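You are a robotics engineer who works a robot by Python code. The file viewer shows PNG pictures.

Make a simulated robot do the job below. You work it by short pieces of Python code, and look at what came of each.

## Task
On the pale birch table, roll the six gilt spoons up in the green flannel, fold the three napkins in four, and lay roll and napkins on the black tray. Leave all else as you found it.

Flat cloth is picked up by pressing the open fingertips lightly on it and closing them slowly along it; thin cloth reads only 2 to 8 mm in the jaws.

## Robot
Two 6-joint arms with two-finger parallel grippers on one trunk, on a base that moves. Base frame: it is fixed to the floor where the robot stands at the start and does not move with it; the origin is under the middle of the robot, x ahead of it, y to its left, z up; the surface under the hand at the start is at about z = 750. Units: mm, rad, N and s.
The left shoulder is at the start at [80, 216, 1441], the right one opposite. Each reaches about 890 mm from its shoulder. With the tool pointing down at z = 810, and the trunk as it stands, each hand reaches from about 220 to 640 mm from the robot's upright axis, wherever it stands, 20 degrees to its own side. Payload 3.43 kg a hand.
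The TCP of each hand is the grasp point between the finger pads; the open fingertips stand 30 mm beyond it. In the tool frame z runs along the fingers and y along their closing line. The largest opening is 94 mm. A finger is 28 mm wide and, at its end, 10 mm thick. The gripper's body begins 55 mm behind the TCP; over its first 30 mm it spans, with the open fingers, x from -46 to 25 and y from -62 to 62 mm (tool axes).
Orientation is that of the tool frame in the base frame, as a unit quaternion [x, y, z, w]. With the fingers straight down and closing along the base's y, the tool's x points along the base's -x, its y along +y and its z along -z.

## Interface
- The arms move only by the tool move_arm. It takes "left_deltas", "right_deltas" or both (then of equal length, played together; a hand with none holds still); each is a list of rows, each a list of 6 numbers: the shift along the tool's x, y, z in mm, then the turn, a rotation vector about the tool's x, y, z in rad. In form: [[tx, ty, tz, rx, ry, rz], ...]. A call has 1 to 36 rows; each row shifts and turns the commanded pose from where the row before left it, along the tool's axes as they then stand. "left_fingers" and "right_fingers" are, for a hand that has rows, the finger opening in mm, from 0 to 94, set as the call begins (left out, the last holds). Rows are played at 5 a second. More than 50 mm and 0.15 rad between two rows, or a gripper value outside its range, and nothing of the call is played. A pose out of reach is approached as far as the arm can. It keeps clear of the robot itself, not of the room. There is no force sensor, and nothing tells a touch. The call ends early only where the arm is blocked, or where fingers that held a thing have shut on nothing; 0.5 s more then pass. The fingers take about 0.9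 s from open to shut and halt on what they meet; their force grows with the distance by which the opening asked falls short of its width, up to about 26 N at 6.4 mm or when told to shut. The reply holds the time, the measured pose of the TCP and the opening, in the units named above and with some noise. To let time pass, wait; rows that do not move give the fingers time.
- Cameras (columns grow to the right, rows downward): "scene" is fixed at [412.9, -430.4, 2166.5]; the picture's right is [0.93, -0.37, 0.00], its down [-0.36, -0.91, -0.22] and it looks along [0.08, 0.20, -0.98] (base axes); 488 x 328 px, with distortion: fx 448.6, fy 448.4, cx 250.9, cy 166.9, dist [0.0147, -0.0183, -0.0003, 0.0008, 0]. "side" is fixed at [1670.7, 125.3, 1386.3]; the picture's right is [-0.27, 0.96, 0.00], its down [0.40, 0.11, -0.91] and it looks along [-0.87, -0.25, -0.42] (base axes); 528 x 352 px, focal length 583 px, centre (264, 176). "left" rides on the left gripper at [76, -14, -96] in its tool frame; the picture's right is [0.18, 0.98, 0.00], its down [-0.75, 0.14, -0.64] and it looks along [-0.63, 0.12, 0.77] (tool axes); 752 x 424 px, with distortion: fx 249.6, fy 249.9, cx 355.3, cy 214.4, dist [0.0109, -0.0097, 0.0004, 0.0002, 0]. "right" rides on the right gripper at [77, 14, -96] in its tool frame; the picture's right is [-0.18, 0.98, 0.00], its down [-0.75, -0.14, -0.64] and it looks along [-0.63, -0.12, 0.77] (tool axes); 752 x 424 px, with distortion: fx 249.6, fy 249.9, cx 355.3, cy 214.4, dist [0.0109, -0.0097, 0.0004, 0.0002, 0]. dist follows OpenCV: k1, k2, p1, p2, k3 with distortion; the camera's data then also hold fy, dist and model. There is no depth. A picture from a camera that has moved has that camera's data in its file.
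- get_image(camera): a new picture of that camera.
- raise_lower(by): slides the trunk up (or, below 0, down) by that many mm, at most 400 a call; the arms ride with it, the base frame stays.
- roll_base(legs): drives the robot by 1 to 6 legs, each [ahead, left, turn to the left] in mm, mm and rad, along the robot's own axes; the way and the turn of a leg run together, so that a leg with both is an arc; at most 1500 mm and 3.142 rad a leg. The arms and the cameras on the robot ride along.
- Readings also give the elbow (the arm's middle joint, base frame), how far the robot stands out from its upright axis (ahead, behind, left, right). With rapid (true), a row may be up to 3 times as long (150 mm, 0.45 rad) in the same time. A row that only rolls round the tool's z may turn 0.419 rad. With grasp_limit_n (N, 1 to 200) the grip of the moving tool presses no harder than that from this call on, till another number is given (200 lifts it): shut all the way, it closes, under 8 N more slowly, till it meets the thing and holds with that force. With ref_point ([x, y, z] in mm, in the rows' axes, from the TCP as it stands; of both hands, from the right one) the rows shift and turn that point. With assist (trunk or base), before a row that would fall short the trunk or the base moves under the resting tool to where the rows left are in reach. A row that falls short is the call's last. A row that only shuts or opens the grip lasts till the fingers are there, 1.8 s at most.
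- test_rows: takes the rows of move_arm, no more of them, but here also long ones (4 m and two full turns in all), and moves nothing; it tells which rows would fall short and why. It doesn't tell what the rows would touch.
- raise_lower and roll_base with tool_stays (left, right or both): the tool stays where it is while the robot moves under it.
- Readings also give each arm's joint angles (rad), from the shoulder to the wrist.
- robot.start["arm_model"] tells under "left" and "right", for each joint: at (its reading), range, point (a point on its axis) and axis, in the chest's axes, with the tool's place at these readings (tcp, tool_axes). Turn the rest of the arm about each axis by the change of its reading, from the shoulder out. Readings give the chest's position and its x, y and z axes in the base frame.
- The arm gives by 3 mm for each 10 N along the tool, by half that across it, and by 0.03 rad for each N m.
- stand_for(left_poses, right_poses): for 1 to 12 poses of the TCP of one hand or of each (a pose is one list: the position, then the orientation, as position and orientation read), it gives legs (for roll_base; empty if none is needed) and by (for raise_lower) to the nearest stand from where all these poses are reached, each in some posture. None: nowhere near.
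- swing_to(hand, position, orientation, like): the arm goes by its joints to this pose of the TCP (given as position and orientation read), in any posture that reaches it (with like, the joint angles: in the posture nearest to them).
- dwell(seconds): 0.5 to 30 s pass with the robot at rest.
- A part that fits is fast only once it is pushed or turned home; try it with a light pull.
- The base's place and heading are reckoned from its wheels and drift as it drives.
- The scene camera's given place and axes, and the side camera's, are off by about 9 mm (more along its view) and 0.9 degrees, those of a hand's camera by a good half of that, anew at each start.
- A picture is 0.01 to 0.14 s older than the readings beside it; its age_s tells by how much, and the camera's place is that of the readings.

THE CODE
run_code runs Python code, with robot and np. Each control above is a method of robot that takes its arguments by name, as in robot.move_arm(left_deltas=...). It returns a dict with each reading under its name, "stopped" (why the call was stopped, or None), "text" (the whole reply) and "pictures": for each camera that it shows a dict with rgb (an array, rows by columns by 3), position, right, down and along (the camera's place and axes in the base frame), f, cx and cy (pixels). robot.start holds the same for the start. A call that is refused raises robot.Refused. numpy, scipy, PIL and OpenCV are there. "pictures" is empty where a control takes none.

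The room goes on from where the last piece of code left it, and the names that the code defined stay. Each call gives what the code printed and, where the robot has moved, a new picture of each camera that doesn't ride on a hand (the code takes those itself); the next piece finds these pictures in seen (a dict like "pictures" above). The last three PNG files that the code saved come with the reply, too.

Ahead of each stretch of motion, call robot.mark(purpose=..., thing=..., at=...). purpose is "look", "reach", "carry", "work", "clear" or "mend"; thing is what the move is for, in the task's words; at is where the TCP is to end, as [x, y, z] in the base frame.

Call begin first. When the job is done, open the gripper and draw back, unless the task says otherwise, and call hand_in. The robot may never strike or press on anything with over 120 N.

Request:
begin()

```text
The code runs in /workdir/runs/start0.
time_s: 0.0
left_position: [473.7, 136.1, 976.2]
left_orientation: [0.0, 1.0, 0.0, 0.0]
left_finger_gap: 94.0
left_joint angles: [-0.199, 0.162, 0.0, 1.815, 0.0, -1.979, 0.199]
left_elbow: [173.0, 197.0, 1090.0]
right_position: [504.7, -358.2, 883.6]
right_orientation: [0.0, 1.0, 0.0, 0.0]
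right_finger_gap: 94.0
right_joint angles: [0.325, 0.258, 0.0, 1.395, 0.0, -1.651, -0.325]
right_elbow: [202.0, -256.0, 1100.0]
trunk travel left (down, up): [-773.0, 67.0]
robot x, y, heading: [1.2, 0.5, -0.004]
stands out: [550.0, 330.0, 300.0, 420.0]
chest position: [0.3, -0.1, 1441.1]
chest axes: [[1.0, 0.0, -0.0002], [0.0, 1.0, 0.0], [0.0002, 0.0, 1.0]]
at 0 s; pictures: scene, side
```

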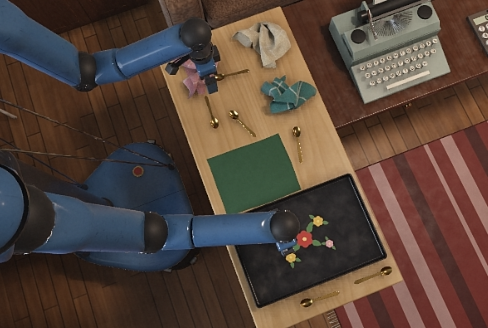

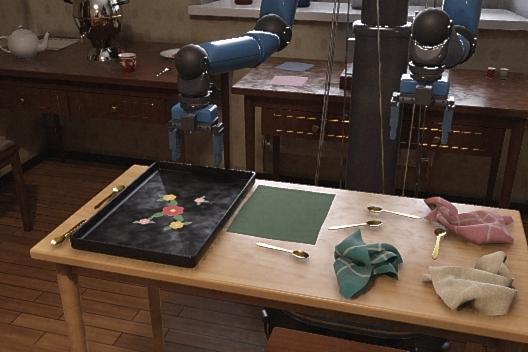

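```python
import cv2, json
from PIL import Image
print(robot.start.keys())
print(robot.start.get('text'))
print(json.dumps(robot.start['arm_model'],default=str)[:4000])
P={}
for c in ['scene','side','left','right']:
    r=robot.get_image(camera=c)
    P[c]=r['pictures'][c]
    print(c,{k:(v if k!='rgb' else v.shape) for k,v in P[c].items()})
def save(name,rgb,s=1):
    im=Image.fromarray(rgb)
    if s!=1: im=im.resize((int(im.width*s),int(im.height*s)),Image.LANCZOS)
    im.save(name)
save('side.png',P['side']['rgb'],3)
save('scene.png',P['scene']['rgb'],3)
save('left.png',P['left']['rgb'],2)
save('right.png',P['right']['rgb'],2)
```

```text
dict_keys(['stopped', 'text', 'time_s', 'left_position', 'left_orientation', 'left_finger_gap', 'left_joint angles', 'left_elbow', 'right_position', 'right_orientation', 'right_finger_gap', 'right_joint angles', 'right_elbow', 'trunk travel left (down, up)', 'robot x, y, heading', 'stands out', 'chest position', 'chest axes', 'pictures', 'arm_model'])
time_s: 0.0
left_position: [473.7, 136.1, 976.2]
left_orientation: [0.0, 1.0, 0.0, 0.0]
left_finger_gap: 94.0
left_joint angles: [-0.199, 0.162, 0.0, 1.815, 0.0, -1.979, 0.199]
left_elbow: [173.0, 197.0, 1090.0]
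right_position: [504.7, -358.2, 883.6]
right_orientation: [0.0, 1.0, 0.0, 0.0]
right_finger_gap: 94.0
right_joint angles: [0.325, 0.258, 0.0, 1.395, 0.0, -1.651, -0.325]
right_elbow: [202.0, -256.0, 1100.0]
trunk travel left (down, up): [-773.0, 67.0]
robot x, y, heading: [1.2, 0.5, -0.004]
stands out: [550.0, 330.0, 300.0, 420.0]
chest position: [0.3, -0.1, 1441.1]
chest axes: [[1.0, 0.0, -0.0002], [0.0, 1.0, 0.0], [0.0002, 0.0, 1.0]]
{"left": {"at": [-0.19932, 0.16284, 0.0, 1.81532, 0.00017, -1.97851, 0.19967], "range": [[-1.8675, 1.8675], [-1.15192, 2.16421], [0.0, 0.0], [0.03491, 2.56563], [-2.86234, 2.86234], [-2.00713, 2.00713], [-3.00197, 3.00197]], "point": [[79.7, 215.7, 102.1], [79.7, 215.7, 0.2], [97.0, 212.2, -107.1], [173.2, 196.8, -351.4], [279.0, 175.4, -345.1], [473.3, 136.2, -259.5], [473.3, 136.2, -329.5]], "axis": [[-0.0002, 0.0, 1.0], [-0.1979, -0.9802, 0.0], [0.0, 0.0, 0.0], [-0.1979, -0.9802, 0.0], [-0.8999, 0.1817, -0.3965], [-0.198, -0.9802, 0.0002], [0.0, 0.0002, 1.0]], "slides": [false, false, false, false, false, false, false], "tcp": [473.3, 136.2, -464.5], "tool_axes": [[-1.0, -0.0003, 0.0], [-0.0003, 1.0, -0.0002], [0.0, -0.0002, -1.0]]}, "right": {"at": [0.32393, 0.25779, 0.0, 1.39382, 0.0, -1.65126, -0.32411], "range": [[-1.8675, 1.8675], [-1.15192, 2.16421], [0.0, 0.0], [0.03491, 2.56563], [-2.86234, 2.86234], [-2.00713, 2.00713], [-3.00197, 3.00197]], "point": [[79.7, -215.6, 102.1], [79.7, -215.6, 0.2], [106.0, -224.4, -104.9], [201.3, -256.4, -340.8], [300.2, -289.6, -369.4], [504.2, -358.1, -351.9], [504.2, -358.1, -421.9]], "axis": [[0.0002, 0.0, -1.0], [-0.3183, -0.948, 0.0], [0.0, 0.0, 0.0], [-0.3183, -0.948, 0.0], [0.9449, -0.3173, 0.0809], [-0.3183, -0.948, 0.0], [0.0005, -0.0001, -1.0]], "slides": [false, false, false, false, false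, false, false], "tcp": [504.3, -358.1, -556.9], "tool_axes": [[-1.0, -0.0001, -0.0005], [-0.0001, 1.0, -0.0001], [0.0005, -0.0001, -1.0]]}}
scene {'position': array([ 412.9, -430.4, 2166.5]), 'right': array([ 0.9309, -0.3652,  0.    ]), 'down': array([-0.3566, -0.9089, -0.2164]), 'along': array([ 0.079 ,  0.2015, -0.9763]), 'f': 448.6, 'cx': 250.9, 'cy': 166.9, 'fy': 448.4, 'dist': array([ 0.0147, -0.0183, -0.0003,  0.0008,  0.    ]), 'model': 'radial', 'age_s': 0.12, 'rgb': (328, 488, 3)}
side {'position': array([1670.7,  125.3, 1386.3]), 'right': array([-0.2729,  0.9621,  0.    ]), 'down': array([ 0.4049,  0.1148, -0.9071]), 'along': array([-0.8727, -0.2475, -0.4209]), 'f': 583.1, 'cx': 264.0, 'cy': 176.0, 'age_s': 0.131, 'rgb': (352, 528, 3)}
left {'position': array([ 397.5,  122.3, 1072.3]), 'right': array([-1.859e-01,  9.825e-01,  4.000e-04]), 'down': array([0.7537, 0.1423, 0.6416]), 'along': array([ 0.6304,  0.1196, -0.7671]), 'f': 249.6, 'cx': 355.3, 'cy': 214.4, 'fy': 249.9, 'dist': array([ 0.0109, -0.0097,  0.0004,  0.0002,  0.    ]), 'model': 'radial', 'age_s': 0.134, 'rgb': (424, 752, 3)}
right {'position': array([ 427.8, -343.5,  979.7]), 'right': array([1.823e-01, 9.832e-01, 3.000e-04]), 'down': array([ 0.754 , -0.14  ,  0.6419]), 'along': array([ 0.6312, -0.1168, -0.7668]), 'f': 249.6, 'cx': 355.3, 'cy': 214.4, 'fy': 249.9, 'dist': array([ 0.0109, -0.0097,  0.0004,  0.0002,  0.    ]), 'model': 'radial', 'age_s': 0.138, 'rgb': (424, 752, 3)}
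at 0 s; pictures: scene.png, left.png, right.png
```

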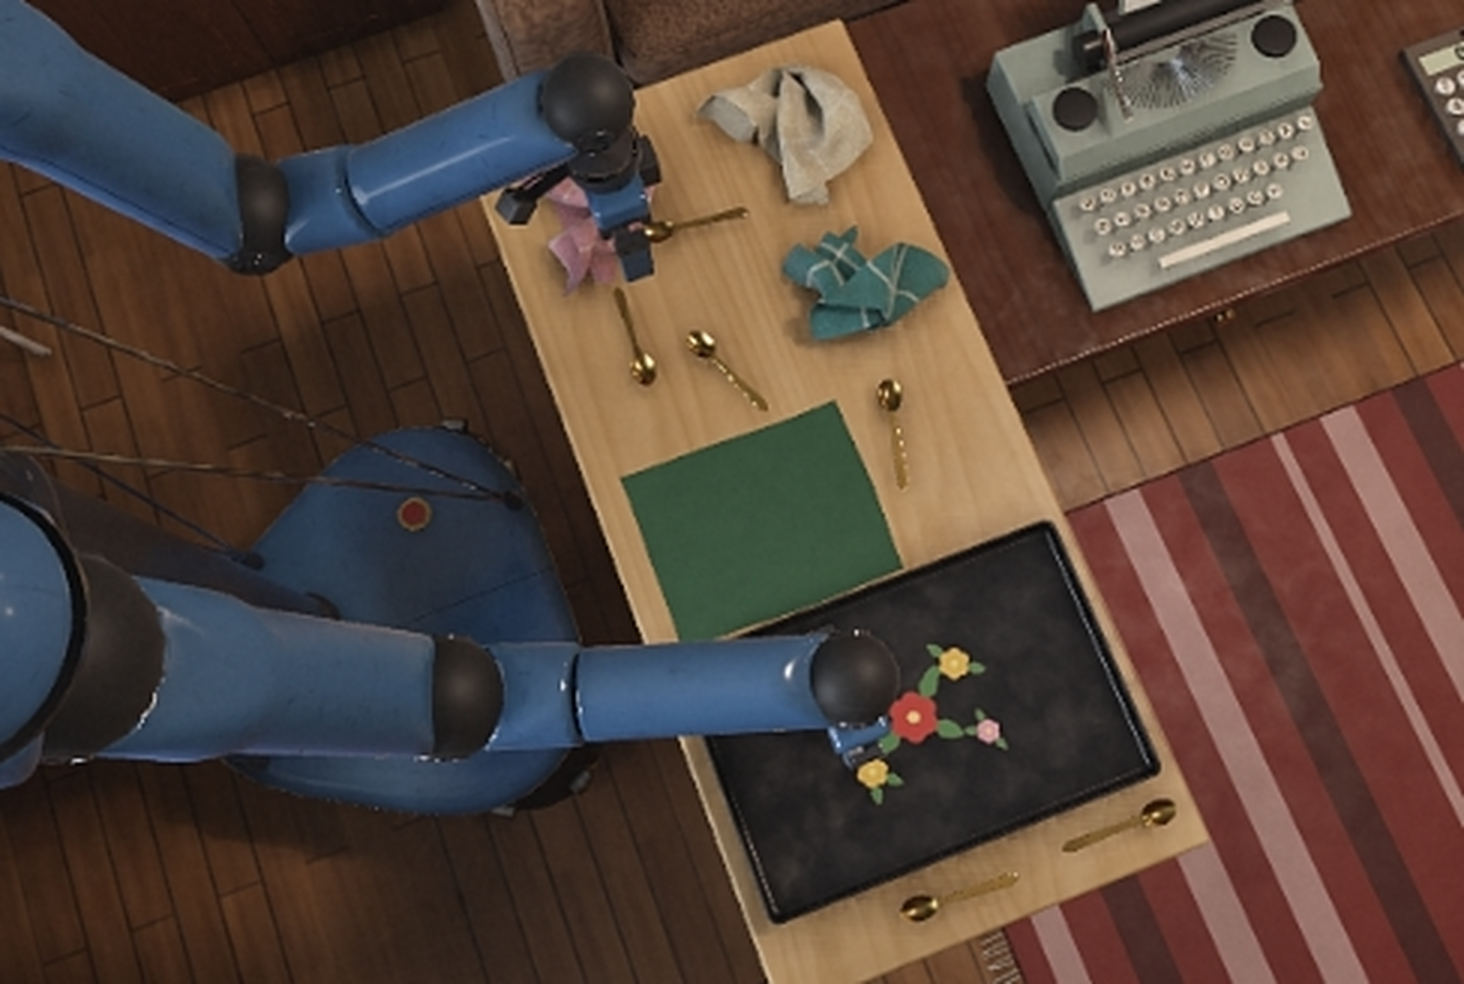

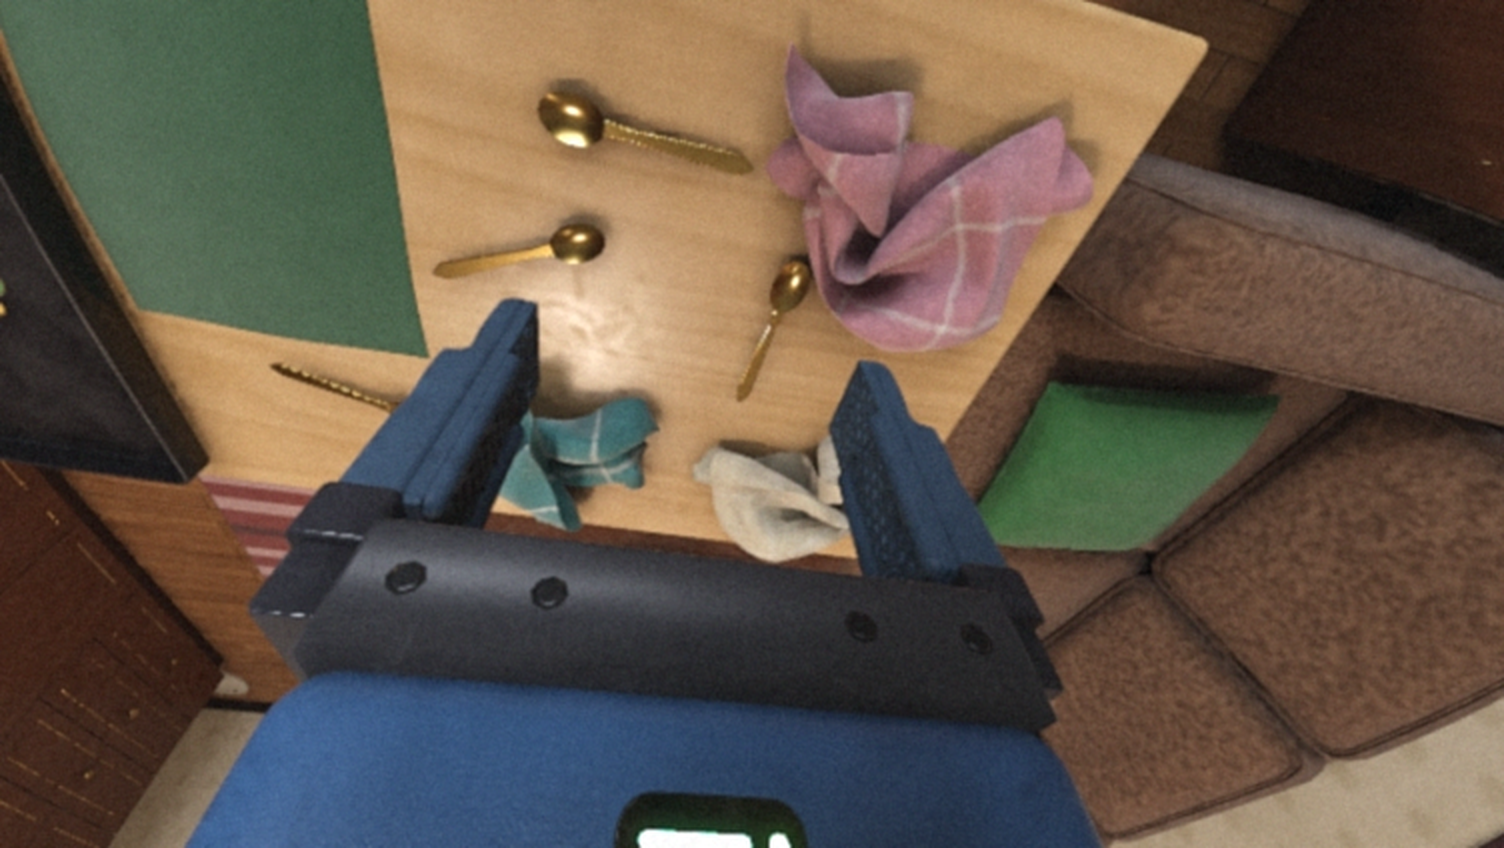

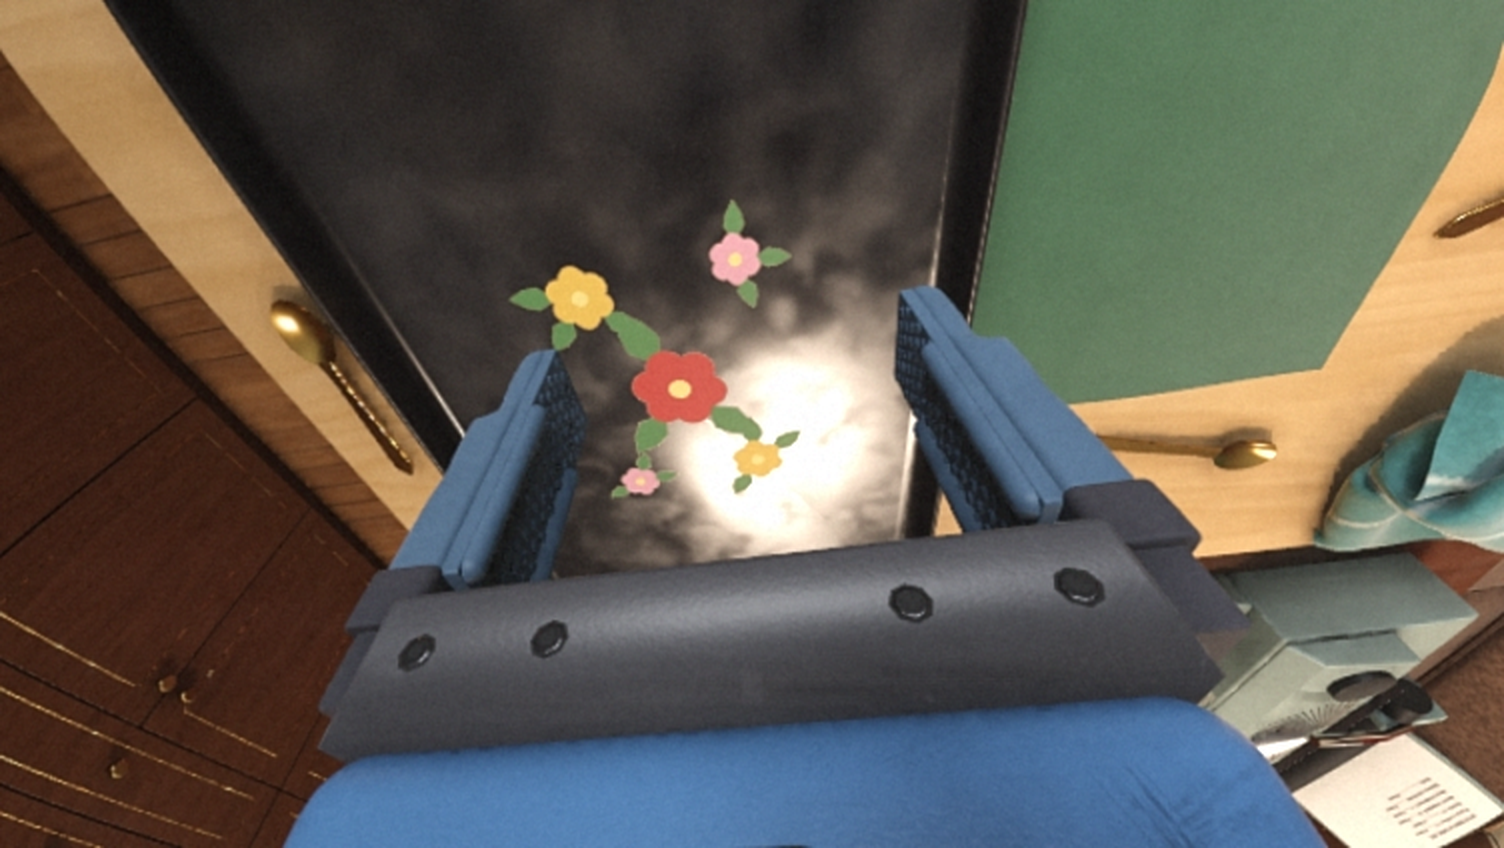

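View /workdir/runs/start0/side.png

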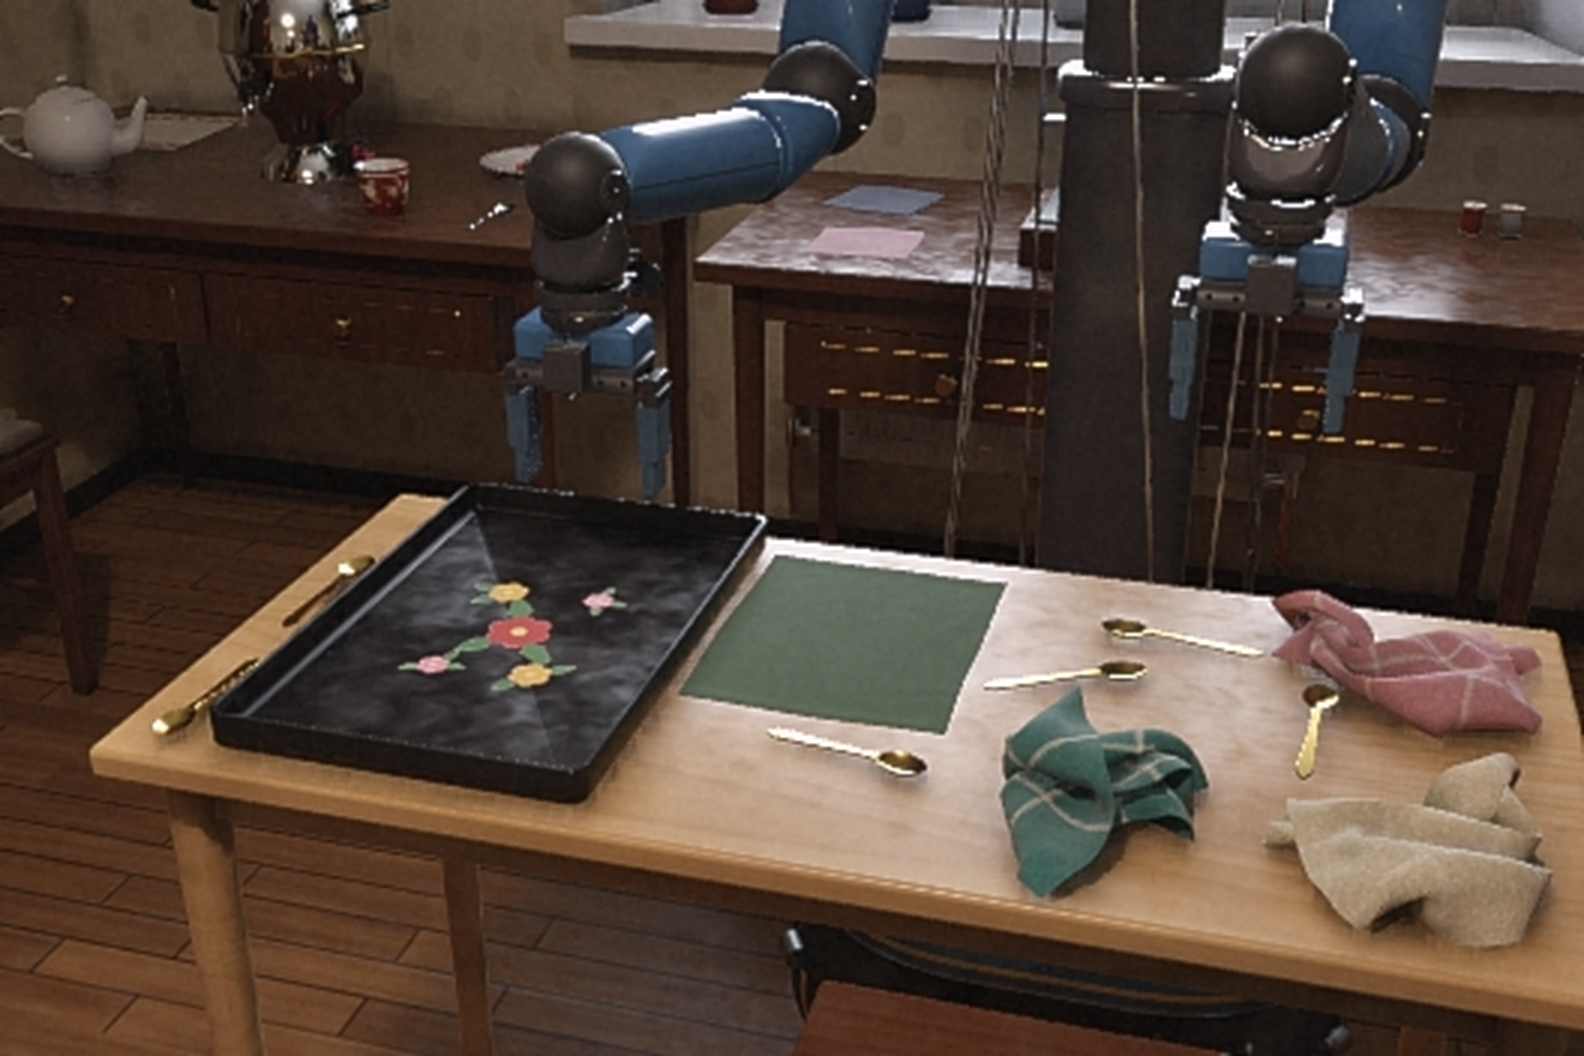

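```python
import time
from scipy.spatial.transform import Rotation as Rot
def Kd(p):
    K=np.array([[p['f'],0,p['cx']],[0,p.get('fy',p['f']),p['cy']],[0,0,1]],float)
    d=np.array(p.get('dist',np.zeros(5)),float)
    return K,d
def Rc(p):
    return np.array([p['right'],p['down'],p['along']],float)
def proj(p,X):
    X=np.asarray(X,float); sh=X.shape[:-1]
    Xc=(X.reshape(-1,3)-p['position'])@Rc(p).T
    K,d=Kd(p)
    x=Xc[:,0]/Xc[:,2]; y=Xc[:,1]/Xc[:,2]; r2=x*x+y*y
    k=1+d[0]*r2+d[1]*r2**2+d[4]*r2**3
    xd=x*k+2*d[2]*x*y+d[3]*(r2+2*x*x); yd=y*k+d[2]*(r2+2*y*y)+2*d[3]*x*y
    uv=np.stack([K[0,0]*xd+K[0,2],K[1,1]*yd+K[1,2]],-1)
    uv[(Xc[:,2]<1)|(r2>4.5)]=-1e4
    return uv.reshape(*sh,2)
def ray(p,uv):
    K,d=Kd(p)
    n=cv2.undistortPoints(np.array(uv,float).reshape(-1,1,2),K,d).reshape(-1,2)
    v=np.c_[n,np.ones(len(n))]@Rc(p)
    return v/np.linalg.norm(v,axis=1,keepdims=True)
def back(p,uv,z=750):
    v=ray(p,uv); t=(z-p['position'][2])/v[:,2]
    o=p['position']+v*t[:,None]
    return o[0] if np.ndim(uv)==1 else o
def tri(*pairs):
    A=np.zeros((3,3));b=np.zeros(3)
    for p,uv in pairs:
        v=ray(p,uv)[0];M=np.eye(3)-np.outer(v,v);A+=M;b+=M@p['position']
    X=np.linalg.solve(A,b)
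    return X,[np.round(proj(p,X)-uv,1) for p,uv in pairs]
def ortho(p,x0=230,x1=830,y0=-660,y1=420,s=1.4,z=750,grid=50,name=None):
    # picture: up=+x, left=+y
    H=int((x1-x0)*s);W=int((y1-y0)*s)
    xs=x1-(np.arange(H)+.5)/s; ys=y1-(np.arange(W)+.5)/s
    G=np.stack(list(np.meshgrid(xs,ys,indexing='ij'))+[np.full((H,W),z)],-1)
    uv=proj(p,G).astype(np.float32)
    im=cv2.remap(p['rgb'],uv[...,0],uv[...,1],cv2.INTER_CUBIC)
    im=np.ascontiguousarray(im)
    if grid:
        ov=im.copy()
        for x in np.arange(np.ceil(x0/grid)*grid,x1,grid):
            r=int((x1-x)*s);cv2.line(ov,(0,r),(W,r),(255,255,255),1)
        for y in np.arange(np.ceil(y0/grid)*grid,y1,grid):
            c=int((y1-y)*s);cv2.line(ov,(c,0),(c,H),(255,255,255),1)
        im=cv2.addWeighted(ov,.3,im,.7,0)
        for x in np.arange(np.ceil(x0/grid)*grid,x1,grid):
            cv2.putText(im,str(int(x)),(2,int((x1-x)*s)-2),0,.45,(255,255,0),1,cv2.LINE_AA)
        for y in np.arange(np.ceil(y0/grid)*grid,y1,grid):
            cv2.putText(im,str(int(y)),(int((y1-y)*s)+2,12),0,.45,(255,255,0),1,cv2.LINE_AA)
    if name: Image.fromarray(im).save(name)
    return im
ortho(P['scene'],name='o1.png');ortho(P['side'],name='o2.png')
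a=ortho(P['left']);b=ortho(P['right'])
m=np.zeros(a.shape[:2],bool);m[:,:int((420+100)*1.4)]=True
Image.fromarray(np.where(m[...,None],a,b)).save('o3.png')
```

```text
at 0 s; pictures: o1.png, o2.png, o3.png
```

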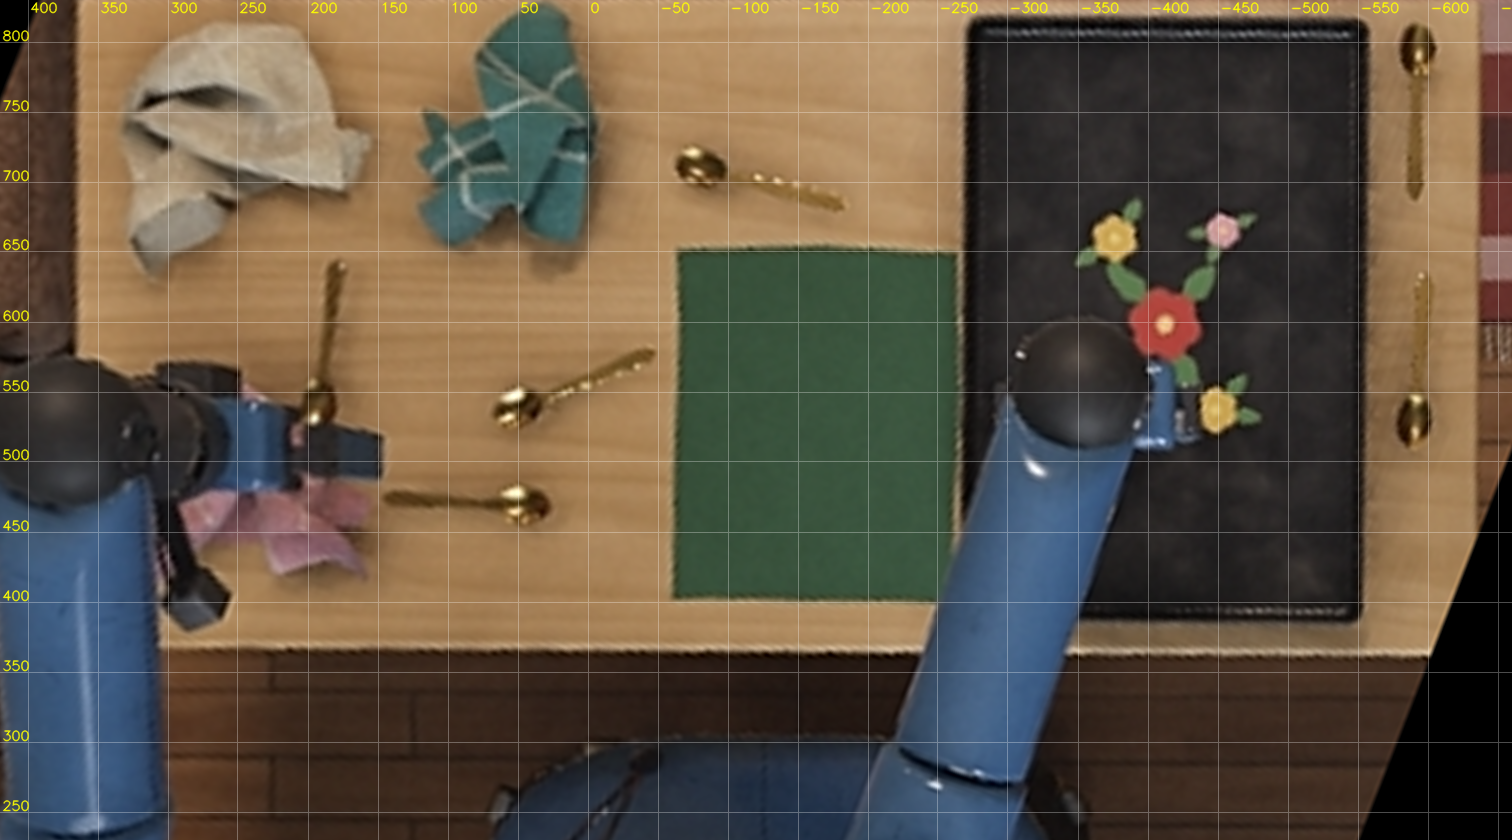

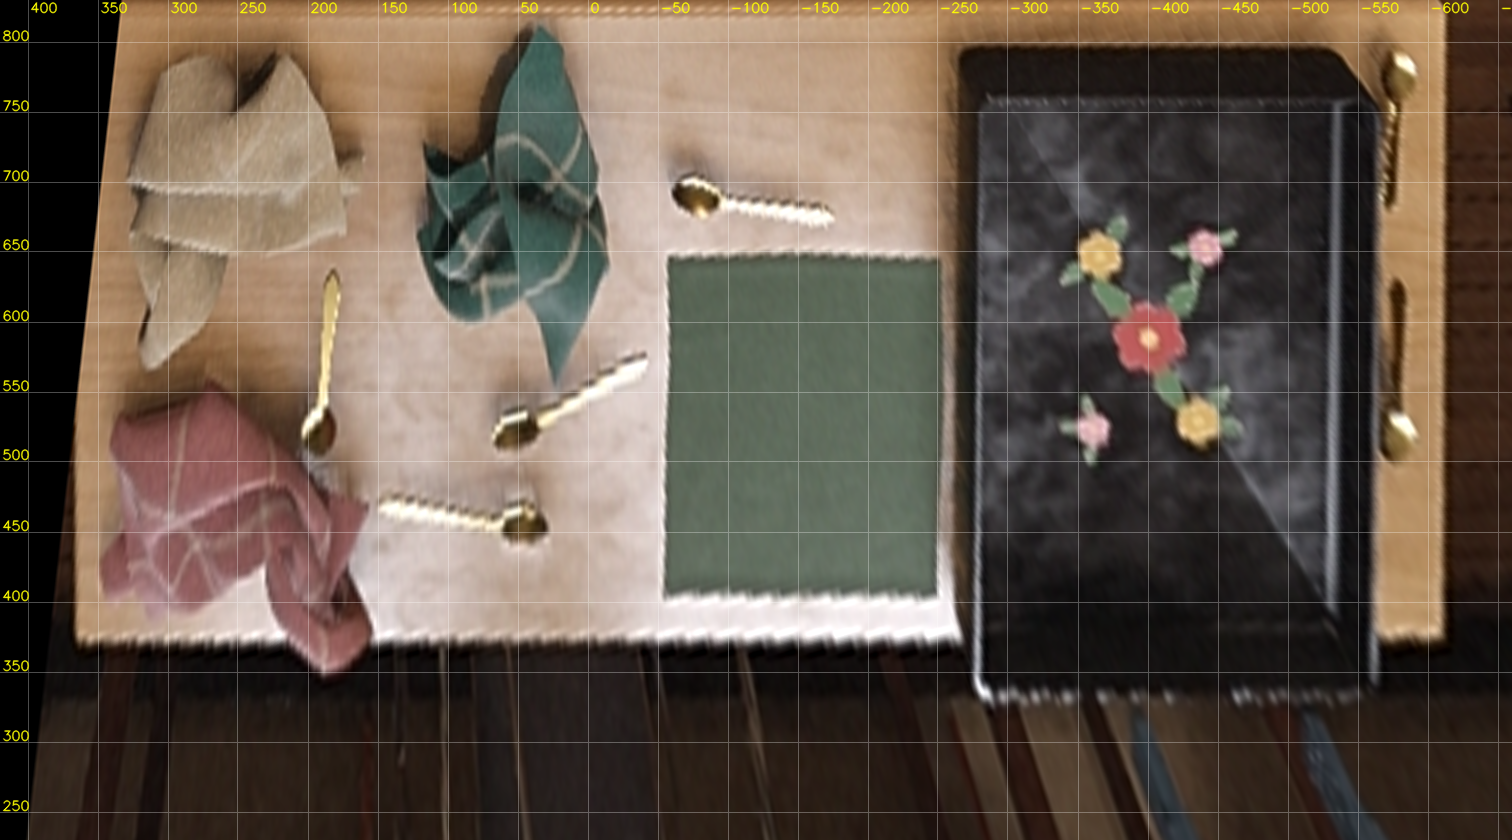

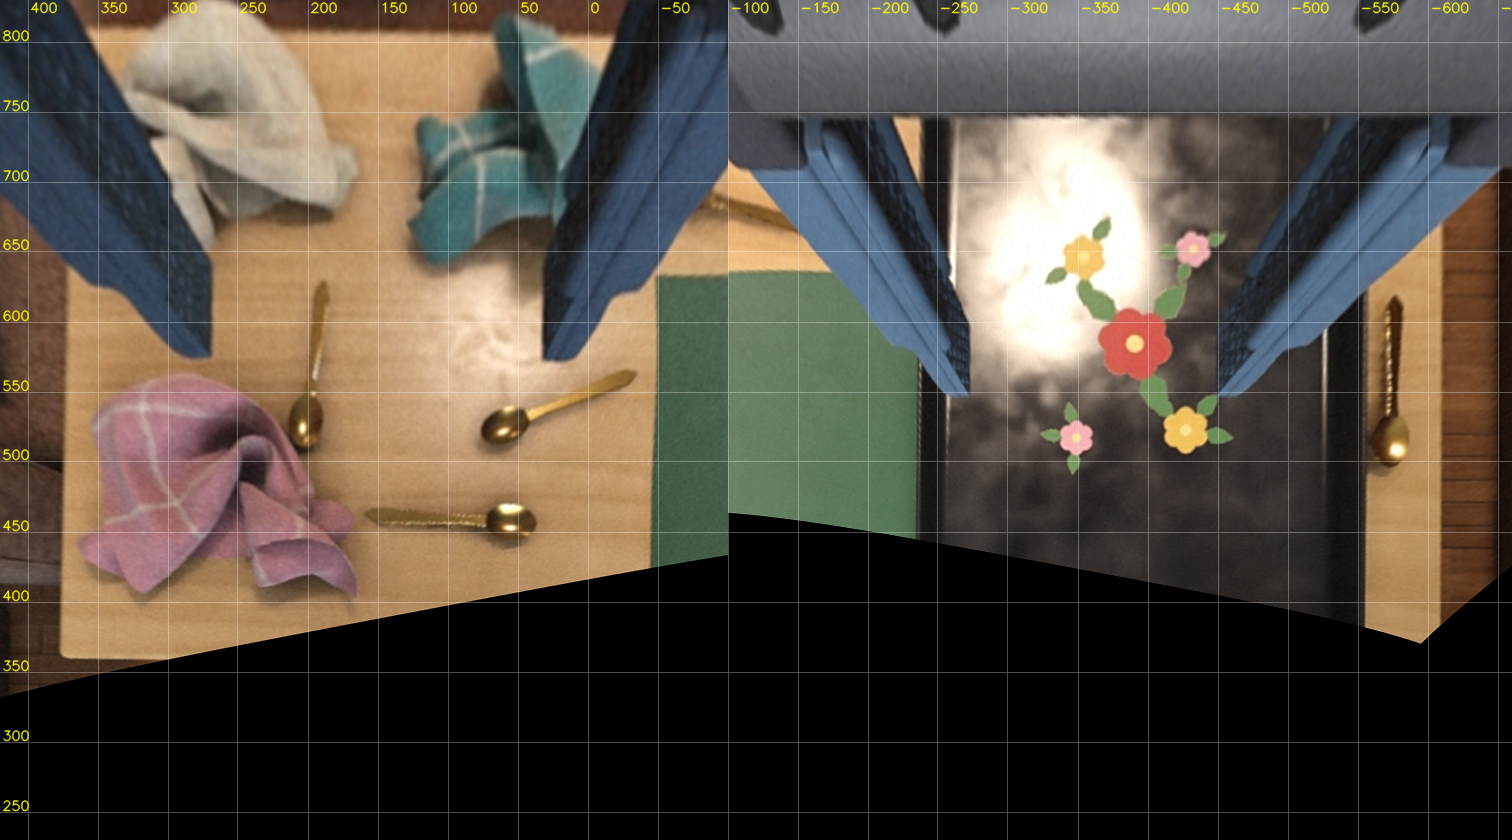

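```python
def crop(p,u0,v0,u1,v1,s=6,name=None,step=10):
    rgb=p['rgb'] if isinstance(p,dict) else p
    im=cv2.resize(rgb[v0:v1,u0:u1],None,fx=s,fy=s,interpolation=cv2.INTER_CUBIC)
    im=np.ascontiguousarray(im)
    if step:
        for u in range(-(-u0//step)*step,u1,step):
            c=int((u-u0+.5)*s);cv2.line(im,(c,0),(c,8),(255,255,0),1);cv2.putText(im,str(u),(c-12,20),0,.4,(255,255,0),1,cv2.LINE_AA)
        for v in range(-(-v0//step)*step,v1,step):
            r=int((v-v0+.5)*s);cv2.line(im,(0,r),(8,r),(255,255,0),1);cv2.putText(im,str(v),(10,r+4),0,.4,(255,255,0),1,cv2.LINE_AA)
    if name: Image.fromarray(im).save(name)
    return im
def avg(cam,n=6):
    ps=[robot.get_image(camera=cam)['pictures'][cam] for i in range(n)]
    p=dict(ps[-1]); p['rgb']=np.clip(np.mean([q['rgb'].astype(float) for q in ps],0)+.5,0,255).astype(np.uint8)
    for k in ['position','right','down','along']: p[k]=np.mean([q[k] for q in ps],0)
    return p
t=time.time()
P0={c:avg(c,3) for c in ['scene','side','left','right']}
print(time.time()-t)
crop(P0['side'],240,180,528,320,5.4,'c1.png')
crop(P0['left'],200,10,560,290,4,'c2.png')
crop(P0['right'],120,100,520,300,3.8,'c3.png')
AM=robot.start['arm_model']
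def fk(h,q,pts=False):
    m=AM[h];R=np.eye(3);t=np.zeros(3);J=[]
    for i in range(7):
        a=np.array(m['axis'][i]);p=np.array(m['point'][i])
        J.append((R@p+t,R@a))
        if i==2: continue
        Ri=Rot.from_rotvec(a/np.linalg.norm(a)*(q[i]-m['at'][i])).as_matrix()
        t=R@(p-Ri@p)+t;R=R@Ri
    pos=R@np.array(m['tcp'])+t; Rt=R@np.array(m['tool_axes']).T
    return (pos,Rt,J) if pts else (pos,Rt)
IDX=[0,1,3,4,5,6]
def ik(h,pos,Rt,chest,q0=None,yaw=0):
    Rz=Rot.from_rotvec([0,0,yaw]).as_matrix()
    pos=Rz.T@(np.array(pos)-chest);Rt=Rz.T@Rt
    q=np.array(AM[h]['at'] if q0 is None else q0,float);lo,hi=np.array(AM[h]['range']).T
    for it in range(60):
        p,R,J=fk(h,q,True)
        e=np.r_[pos-p,200*Rot.from_matrix(Rt@R.T).as_rotvec()]
        if np.linalg.norm(e)<.2: break
        Jm=np.array([np.r_[np.cross(J[i][1],p-J[i][0]),200*J[i][1]] for i in IDX]).T
        dq=np.linalg.solve(Jm.T@Jm+30*np.eye(6),Jm.T@e); dq*=min(1,.4/np.abs(dq).max())
        q[IDX]+=dq;q=np.clip(q,lo,hi)
    marg=np.min(np.minimum(q-lo,hi-q)[IDX])
    return q,np.linalg.norm(e),marg,Rz@J[3][0]+chest
R0=np.diag([-1.,1,-1])
def ori(yaw=0,tilt=0,tdir=0):
    # yaw deg about base z; then fingers lean by tilt deg so that they point toward azimuth tdir
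    Ry=Rot.from_euler('z',yaw,degrees=True).as_matrix()
    d=np.array([np.cos(np.radians(tdir)),np.sin(np.radians(tdir)),0]);ax=np.cross([0,0,-1],d)
    return Rot.from_rotvec(ax*np.radians(tilt)).as_matrix()@Ry@R0
for ch in [(120,-100,1441),(120,-100,1300),(150,-120,1340),(100,-120,1250)]:
    print(ch)
    for h,p,o in [('right',(745,-575,781),ori(0)),('right',(550,-573,781),ori(0)),('right',(690,-110,781),ori(80)),('right',(410,-144,781),ori(90)),('right',(430,-144,790),ori(90,45,180)),('right',(550,-144,790),ori(90,45,180)),('right',(450,-144,790),ori(90,50,0)),('left',(460,100,781),ori(-90)),('left',(470,-144,790),ori(-90)),('left',(640,-144,790),ori(-90)),('left',(780,300,790),ori(0)),('left',(400,170,790),ori(0)),('right',(650,150,790),ori(0))]:
        q,e,m,el=ik(h,p,o,np.array(ch));print('  ',h,p,np.round(q[IDX],2),round(e,1),round(m,2),np.round(el))
```

```text
3.3429057598114014
(120, -100, 1441)
   right (745, -575, 781) [ 0.44  0.64  0.59 -0.   -1.19 -0.44] 67.2 0.56 [ 463. -441. 1223.]
   right (550, -573, 781) [ 0.63  0.28  1.02 -0.   -1.31 -0.63] 0.0 0.7 [ 310. -397. 1104.]
   right (690, -110, 781) [-0.4   0.8   0.12  0.   -0.93 -1.  ] 23.1 0.09 [ 421. -223. 1167.]
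   right (410, -144, 781) [-0.68 -0.2   1.59  0.   -1.39 -0.89] 0.0 0.61 [ 173. -338. 1079.]
   right (430, -144, 790) [-0.43  0.3   0.82  0.31 -1.85 -1.17] 0.0 0.16 [ 329. -256. 1106.]
   right (550, -144, 790) [-0.33  0.76  0.09  0.22 -1.6  -1.32] 49.0 0.06 [ 415. -241. 1157.]
   right (450, -144, 790) [-1.07 -0.32  1.47 -1.   -0.93  0.04] 0.1 0.79 [ 162. -385. 1086.]
   left (460, 100, 781) [-0.06 -0.23  1.61 -0.   -1.39 -1.51] 0.0 0.62 [ 155.  118. 1080.]
   left (470, -144, 790) [-0.77  0.08  1.32  0.   -1.41 -0.81] 0.1 0.6 [ 248.   69. 1083.]
   left (640, -144, 790) [-0.53  0.63  0.47  0.   -1.1  -1.04] 0.0 0.44 [ 410.   -8. 1171.]
   left (780, 300, 790) [ 0.31  0.82  0.22 -0.   -0.93 -0.31] 67.8 0.18 [ 429.  189. 1168.]
   left (400, 170, 790) [ 0.26 -0.37  1.76 -0.   -1.38 -0.26] 0.0 0.62 [ 105.   90. 1090.]
   right (650, 150, 790) [-0.8   0.72  0.51  0.   -1.22  0.8 ] 100.3 0.48 [ 414.  -93. 1248.]
(120, -100, 1300)
   right (745, -575, 781) [ 0.44  0.9   0.42 -0.   -1.31 -0.44] 0.0 0.38 [ 476. -447. 1103.]
   right (550, -573, 781) [ 0.63  0.22  1.56 -0.   -1.78 -0.63] 0.0 0.22 [ 294. -385.  955.]
   right (690, -110, 781) [-0.4   0.52  1.11  0.   -1.63 -1.  ] 0.1 0.38 [ 396. -233. 1004.]
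   right (410, -144, 781) [-0.68 -0.23  2.06  0.   -1.84 -0.89] 0.0 0.17 [ 165. -344.  939.]
   right (430, -144, 790) [-0.42  0.17  1.5   0.42 -2.01 -0.95] 103.8 0.0 [ 290. -276.  950.]
   right (550, -144, 790) [-0.33  0.53  0.95  0.29 -2.01 -1.15] 58.7 0.0 [ 402. -246. 1005.]
   right (450, -144, 790) [-1.07 -0.44  2.02 -0.81 -1.2  -0.34] 0.0 0.55 [ 141. -423.  957.]
   left (460, 100, 781) [-0.06 -0.26  2.09 -0.   -1.83 -1.51] 0.2 0.18 [144. 119. 940.]
   left (470, -144, 790) [-0.77  0.06  1.79  0.   -1.86 -0.81] 0.0 0.15 [243.  74. 941.]
   left (640, -144, 790) [-0.53  0.45  1.25  0.   -1.7  -1.04] 0.2 0.31 [365.  18. 990.]
   left (780, 300, 790) [ 0.31  0.92  0.4  -0.   -1.32 -0.31] 0.1 0.37 [ 495.  210. 1109.]
   left (400, 170, 790) [ 0.26 -0.41  2.23 -0.   -1.82 -0.26] 0.0 0.19 [ 94.  87. 953.]
   right (650, 150, 790) [-0.8   1.11  0.03  0.   -1.14  0.8 ] 34.9 0.0 [ 417.  -91. 1112.]
(150, -120, 1340)
   right (745, -575, 781) [ 0.44  0.72  0.63 -0.   -1.35 -0.44] 0.0 0.6 [ 471. -448. 1092.]
   right (550, -573, 781) [ 0.64  0.12  1.57 -0.   -1.69 -0.64] 0.0 0.32 [ 293. -383.  985.]
   right (690, -110, 781) [-0.46  0.47  1.07  0.   -1.54 -0.94] 0.1 0.47 [ 406. -249. 1033.]
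   right (410, -144, 781) [-0.82 -0.26  1.96  0.   -1.7  -0.75] 0.0 0.3 [ 191. -377.  980.]
   right (430, -144, 790) [-0.5   0.12  1.42  0.44 -2.01 -0.93] 58.4 0.0 [ 300. -297.  985.]
   right (550, -144, 790) [-0.39  0.48  0.89  0.32 -2.01 -1.13] 24.3 0.0 [ 415. -260. 1036.]
   right (450, -144, 790) [-1.25 -0.41  1.87 -0.87 -1.26 -0.12] 0.0 0.62 [ 195. -440.  993.]
   left (460, 100, 781) [ 0.02 -0.35  2.03 -0.   -1.68 -1.59] 0.0 0.32 [140.  94. 987.]
   left (470, -144, 790) [-0.78 -0.05  1.79  0.   -1.75 -0.79] 0.1 0.26 [244.  81. 976.]
   left (640, -144, 790) [-0.53  0.34  1.3   0.   -1.64 -1.04] 0.1 0.37 [ 364.   17. 1011.]
   left (780, 300, 790) [ 0.36  0.85  0.41 -0.   -1.26 -0.36] 0.1 0.37 [ 508.  199. 1128.]
   left (400, 170, 790) [ 0.41 -0.48  2.14 -0.   -1.67 -0.41] 0.1 0.34 [ 107.   42. 1001.]
   right (650, 150, 790) [-0.86  1.06  0.03  0.   -1.09  0.86] 47.7 0.0 [ 427. -108. 1136.]
(100, -120, 1250)
   right (745, -575, 781) [ 0.4   0.86  0.65 -0.   -1.51 -0.4 ] 0.0 0.5 [ 455. -452. 1042.]
   right (550, -573, 781) [ 0.57  0.26  1.67 -0.   -1.93 -0.57] 0.0 0.08 [ 289. -405.  910.]
   right (690, -110, 781) [-0.42  0.61  1.11  0.   -1.72 -0.98] 0.1 0.29 [ 398. -239.  975.]
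   right (410, -144, 781) [-0.69 -0.11  2.12  0.   -2.   -0.88] 0.0 0.0 [ 177. -338.  886.]
   right (430, -144, 790) [-0.43  0.27  1.56  0.51 -2.01 -0.83] 141.6 0.0 [ 300. -281.  911.]
   right (550, -144, 790) [-0.35  0.6   0.99  0.34 -2.01 -1.08] 88.9 0.0 [ 402. -254.  973.]
   right (450, -144, 790) [-1.04 -0.37  2.13 -0.75 -1.3  -0.5 ] 0.0 0.44 [ 131. -419.  899.]
   left (460, 100, 781) [ 0.02 -0.17  2.17 -0.   -2.   -1.59] 0.0 0.0 [156.  95. 887.]
   left (470, -144, 790) [-0.69  0.1   1.91  0.   -2.01 -0.88] 1.0 0.0 [236.  49. 893.]
   left (640, -144, 790) [-0.48  0.49  1.35  0.   -1.84 -1.09] 0.0 0.17 [360.   2. 948.]
   left (780, 300, 790) [ 0.33  1.05  0.3  -0.   -1.35 -0.33] 0.1 0.26 [ 495.  203. 1102.]
   left (400, 170, 790) [ 0.33 -0.3   2.31 -0.   -2.01 -0.33] 1.5 0.0 [113.  73. 893.]
   right (650, 150, 790) [-0.8   1.19  0.03  0.   -1.22  0.8 ] 41.1 0.0 [ 406. -101. 1087.]
at 0 s; pictures: c1.png, c2.png, c3.png
```

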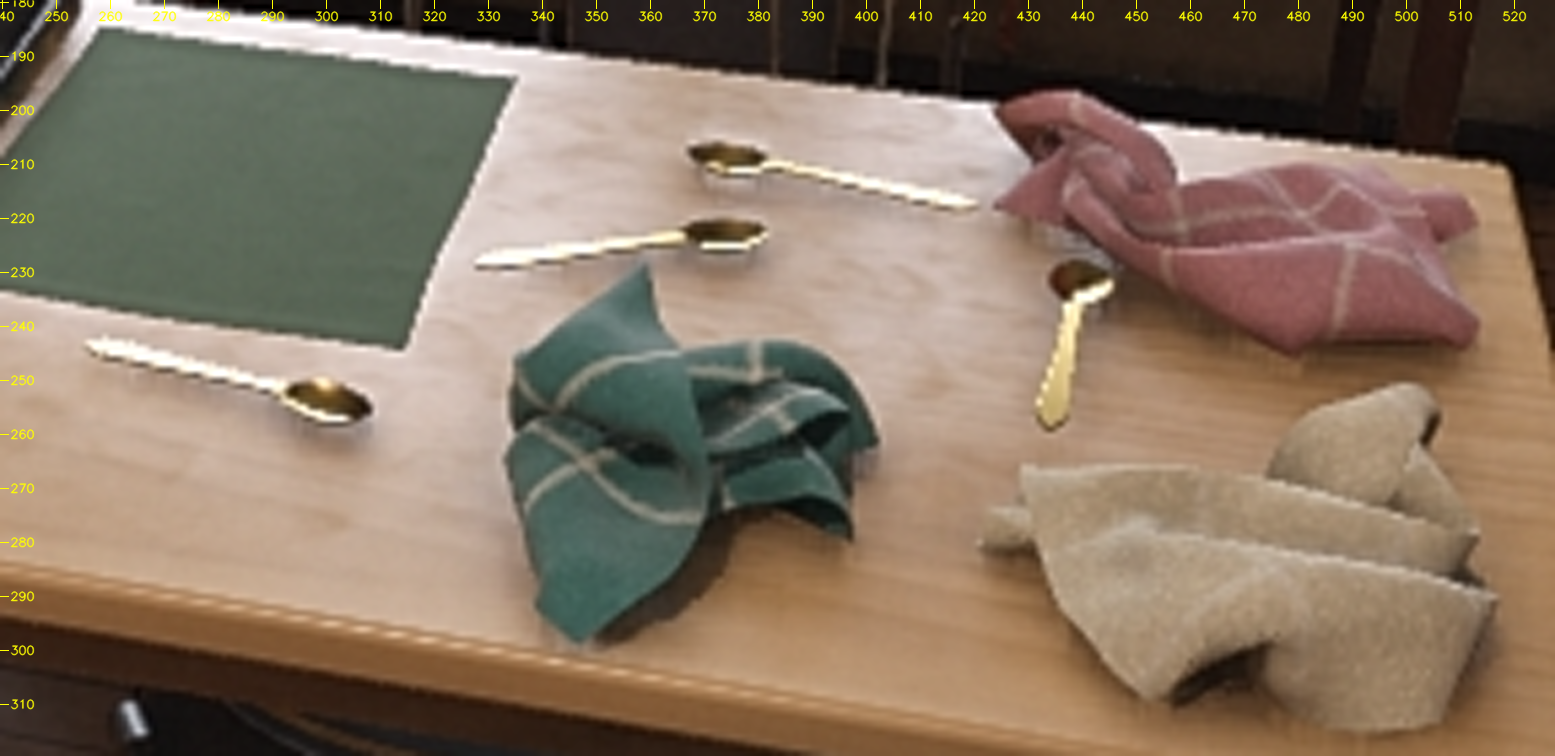

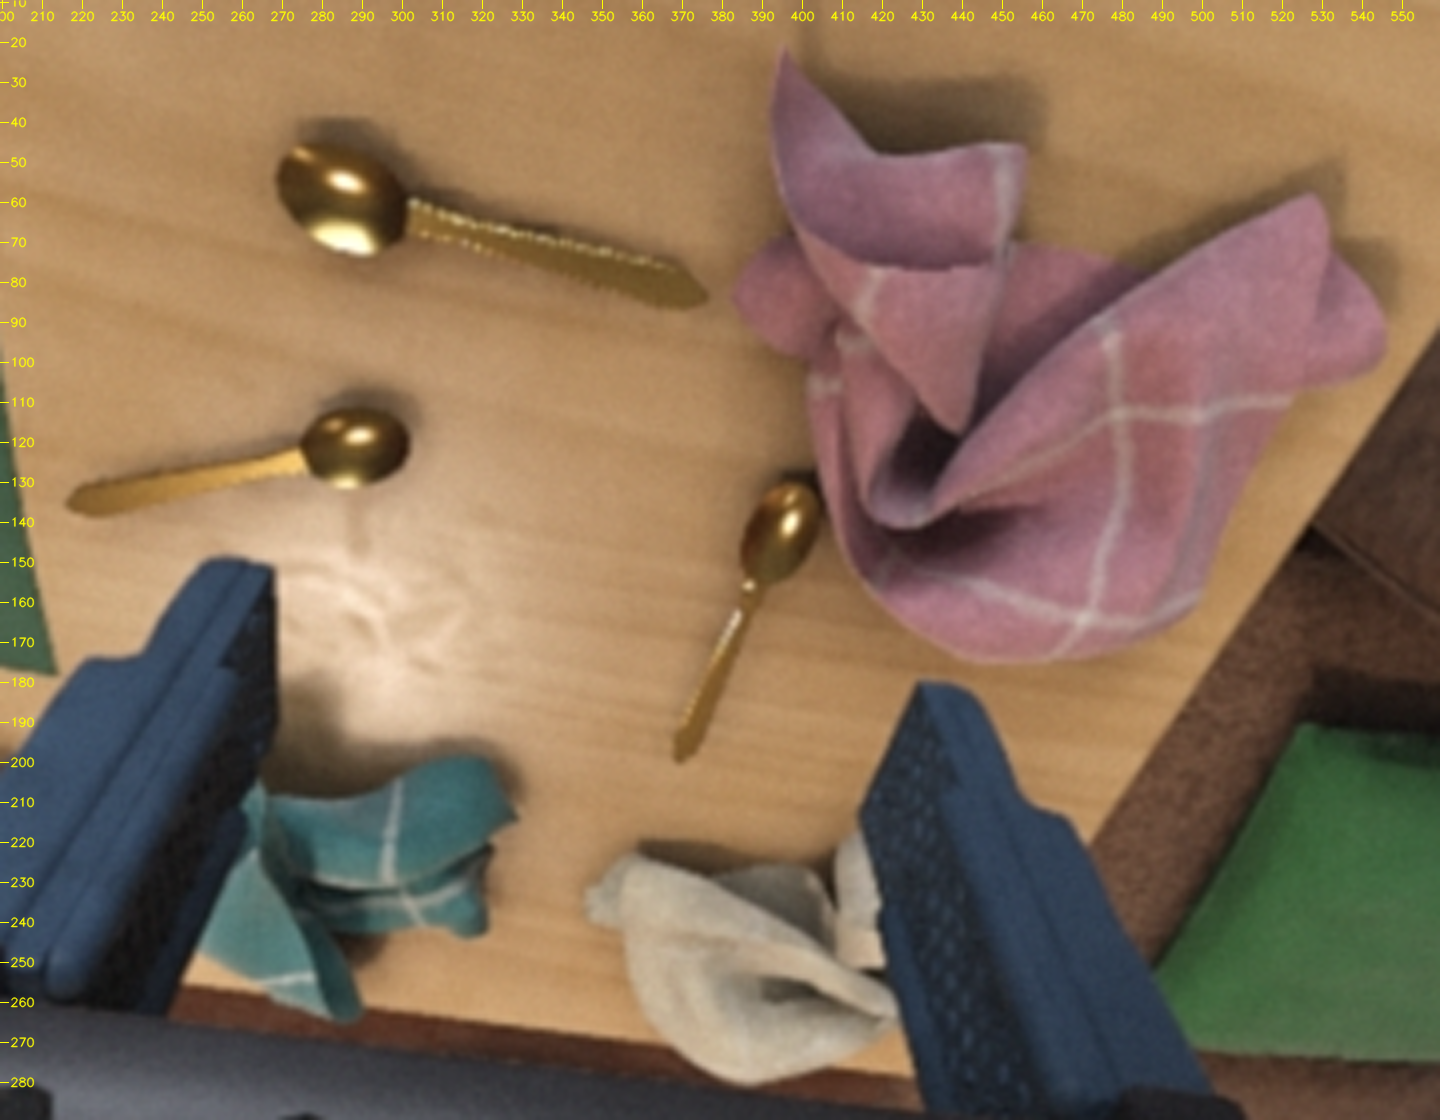

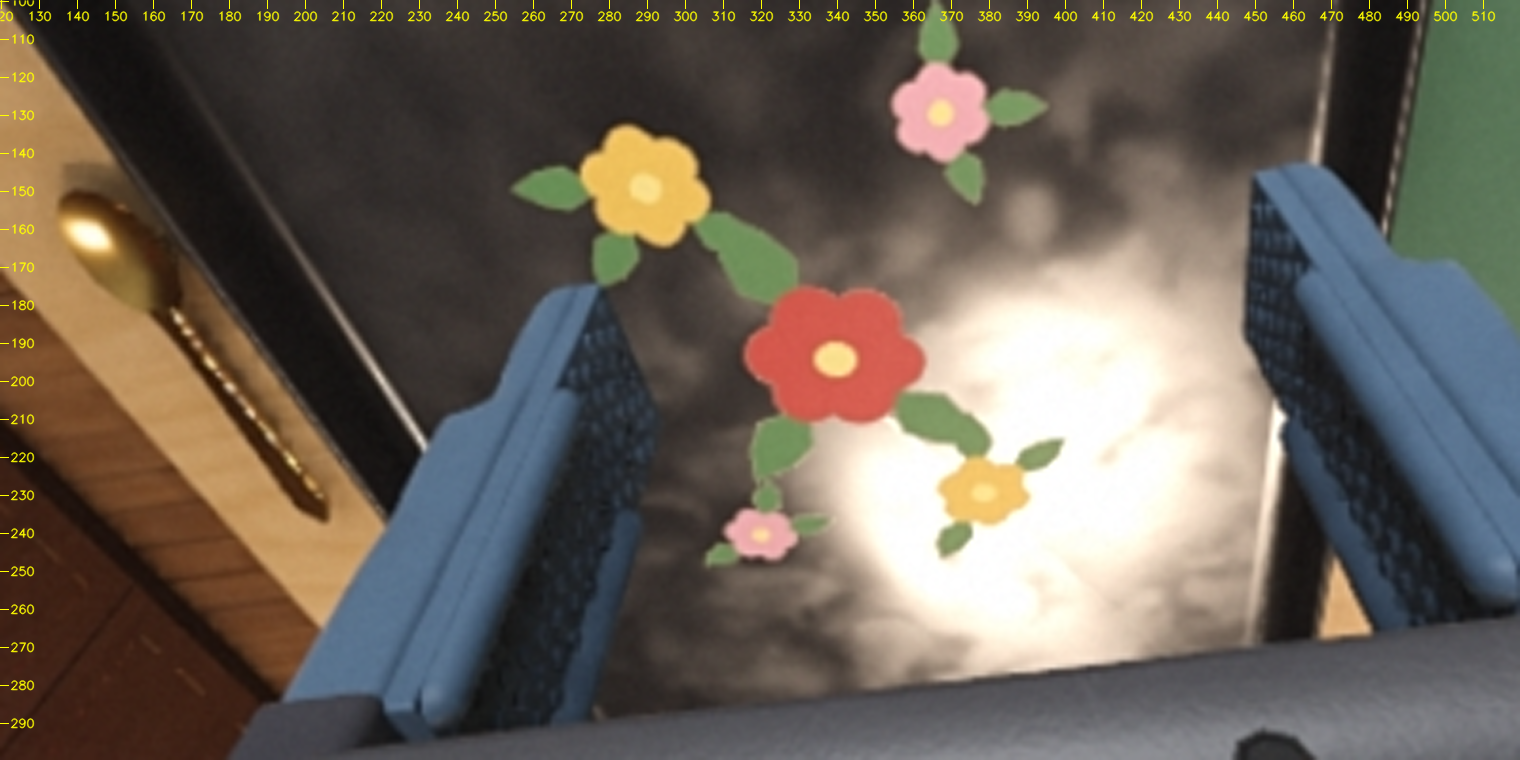

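```python
from scipy.optimize import least_squares
st=robot.get_image(camera='left')
print([k for k in st])
def tool(r,h):
    return np.array(r[h+'_position'],float),Rot.from_quat(r[h+'_orientation']).as_matrix()
FING={'left':[(267.5,151),(269,189),(429,180),(414,214)],'right':[(277,174.5),(293,211),(449.5,145.5),(447,188)]}
for h in ['left','right']:
    p,R=tool(robot.start,h)
    print(h,'cam in tool',R.T@(P0[h]['position']-p))
    for w in (14,12):
        X=np.array([[w,-47,30],[-w,-47,30],[w,47,30],[-w,47,30]])@R.T+p
        print(w,np.round(proj(P0[h],X)-np.array(FING[h]),1).tolist())
crop(P0['scene'],150,0,330,170,7,'c1.png')
crop(P0['scene'],200,150,420,328,6.5,'c2.png')
crop(P0['side'],20,150,340,290,4.8,'c3.png')
```

```text
['stopped', 'text', 'taken', 'pictures']
left cam in tool [ 76.2 -13.8 -96.1]
14 [[4.0, -10.1], [3.8, -4.1], [10.3, -9.9], [7.9, -6.2]]
12 [[4.1, -6.5], [3.7, -6.9], [8.9, -6.9], [9.1, -8.6]]
right cam in tool [ 76.9  14.7 -96.1]
14 [[-7.4, -3.4], [-6.0, -2.4], [-12.8, -2.9], [-11.4, -1.8]]
12 [[-6.0, -0.4], [-7.1, -4.8], [-12.9, 0.6], [-11.3, -4.5]]
at 0 s; pictures: c1.png, c2.png, c3.png
```

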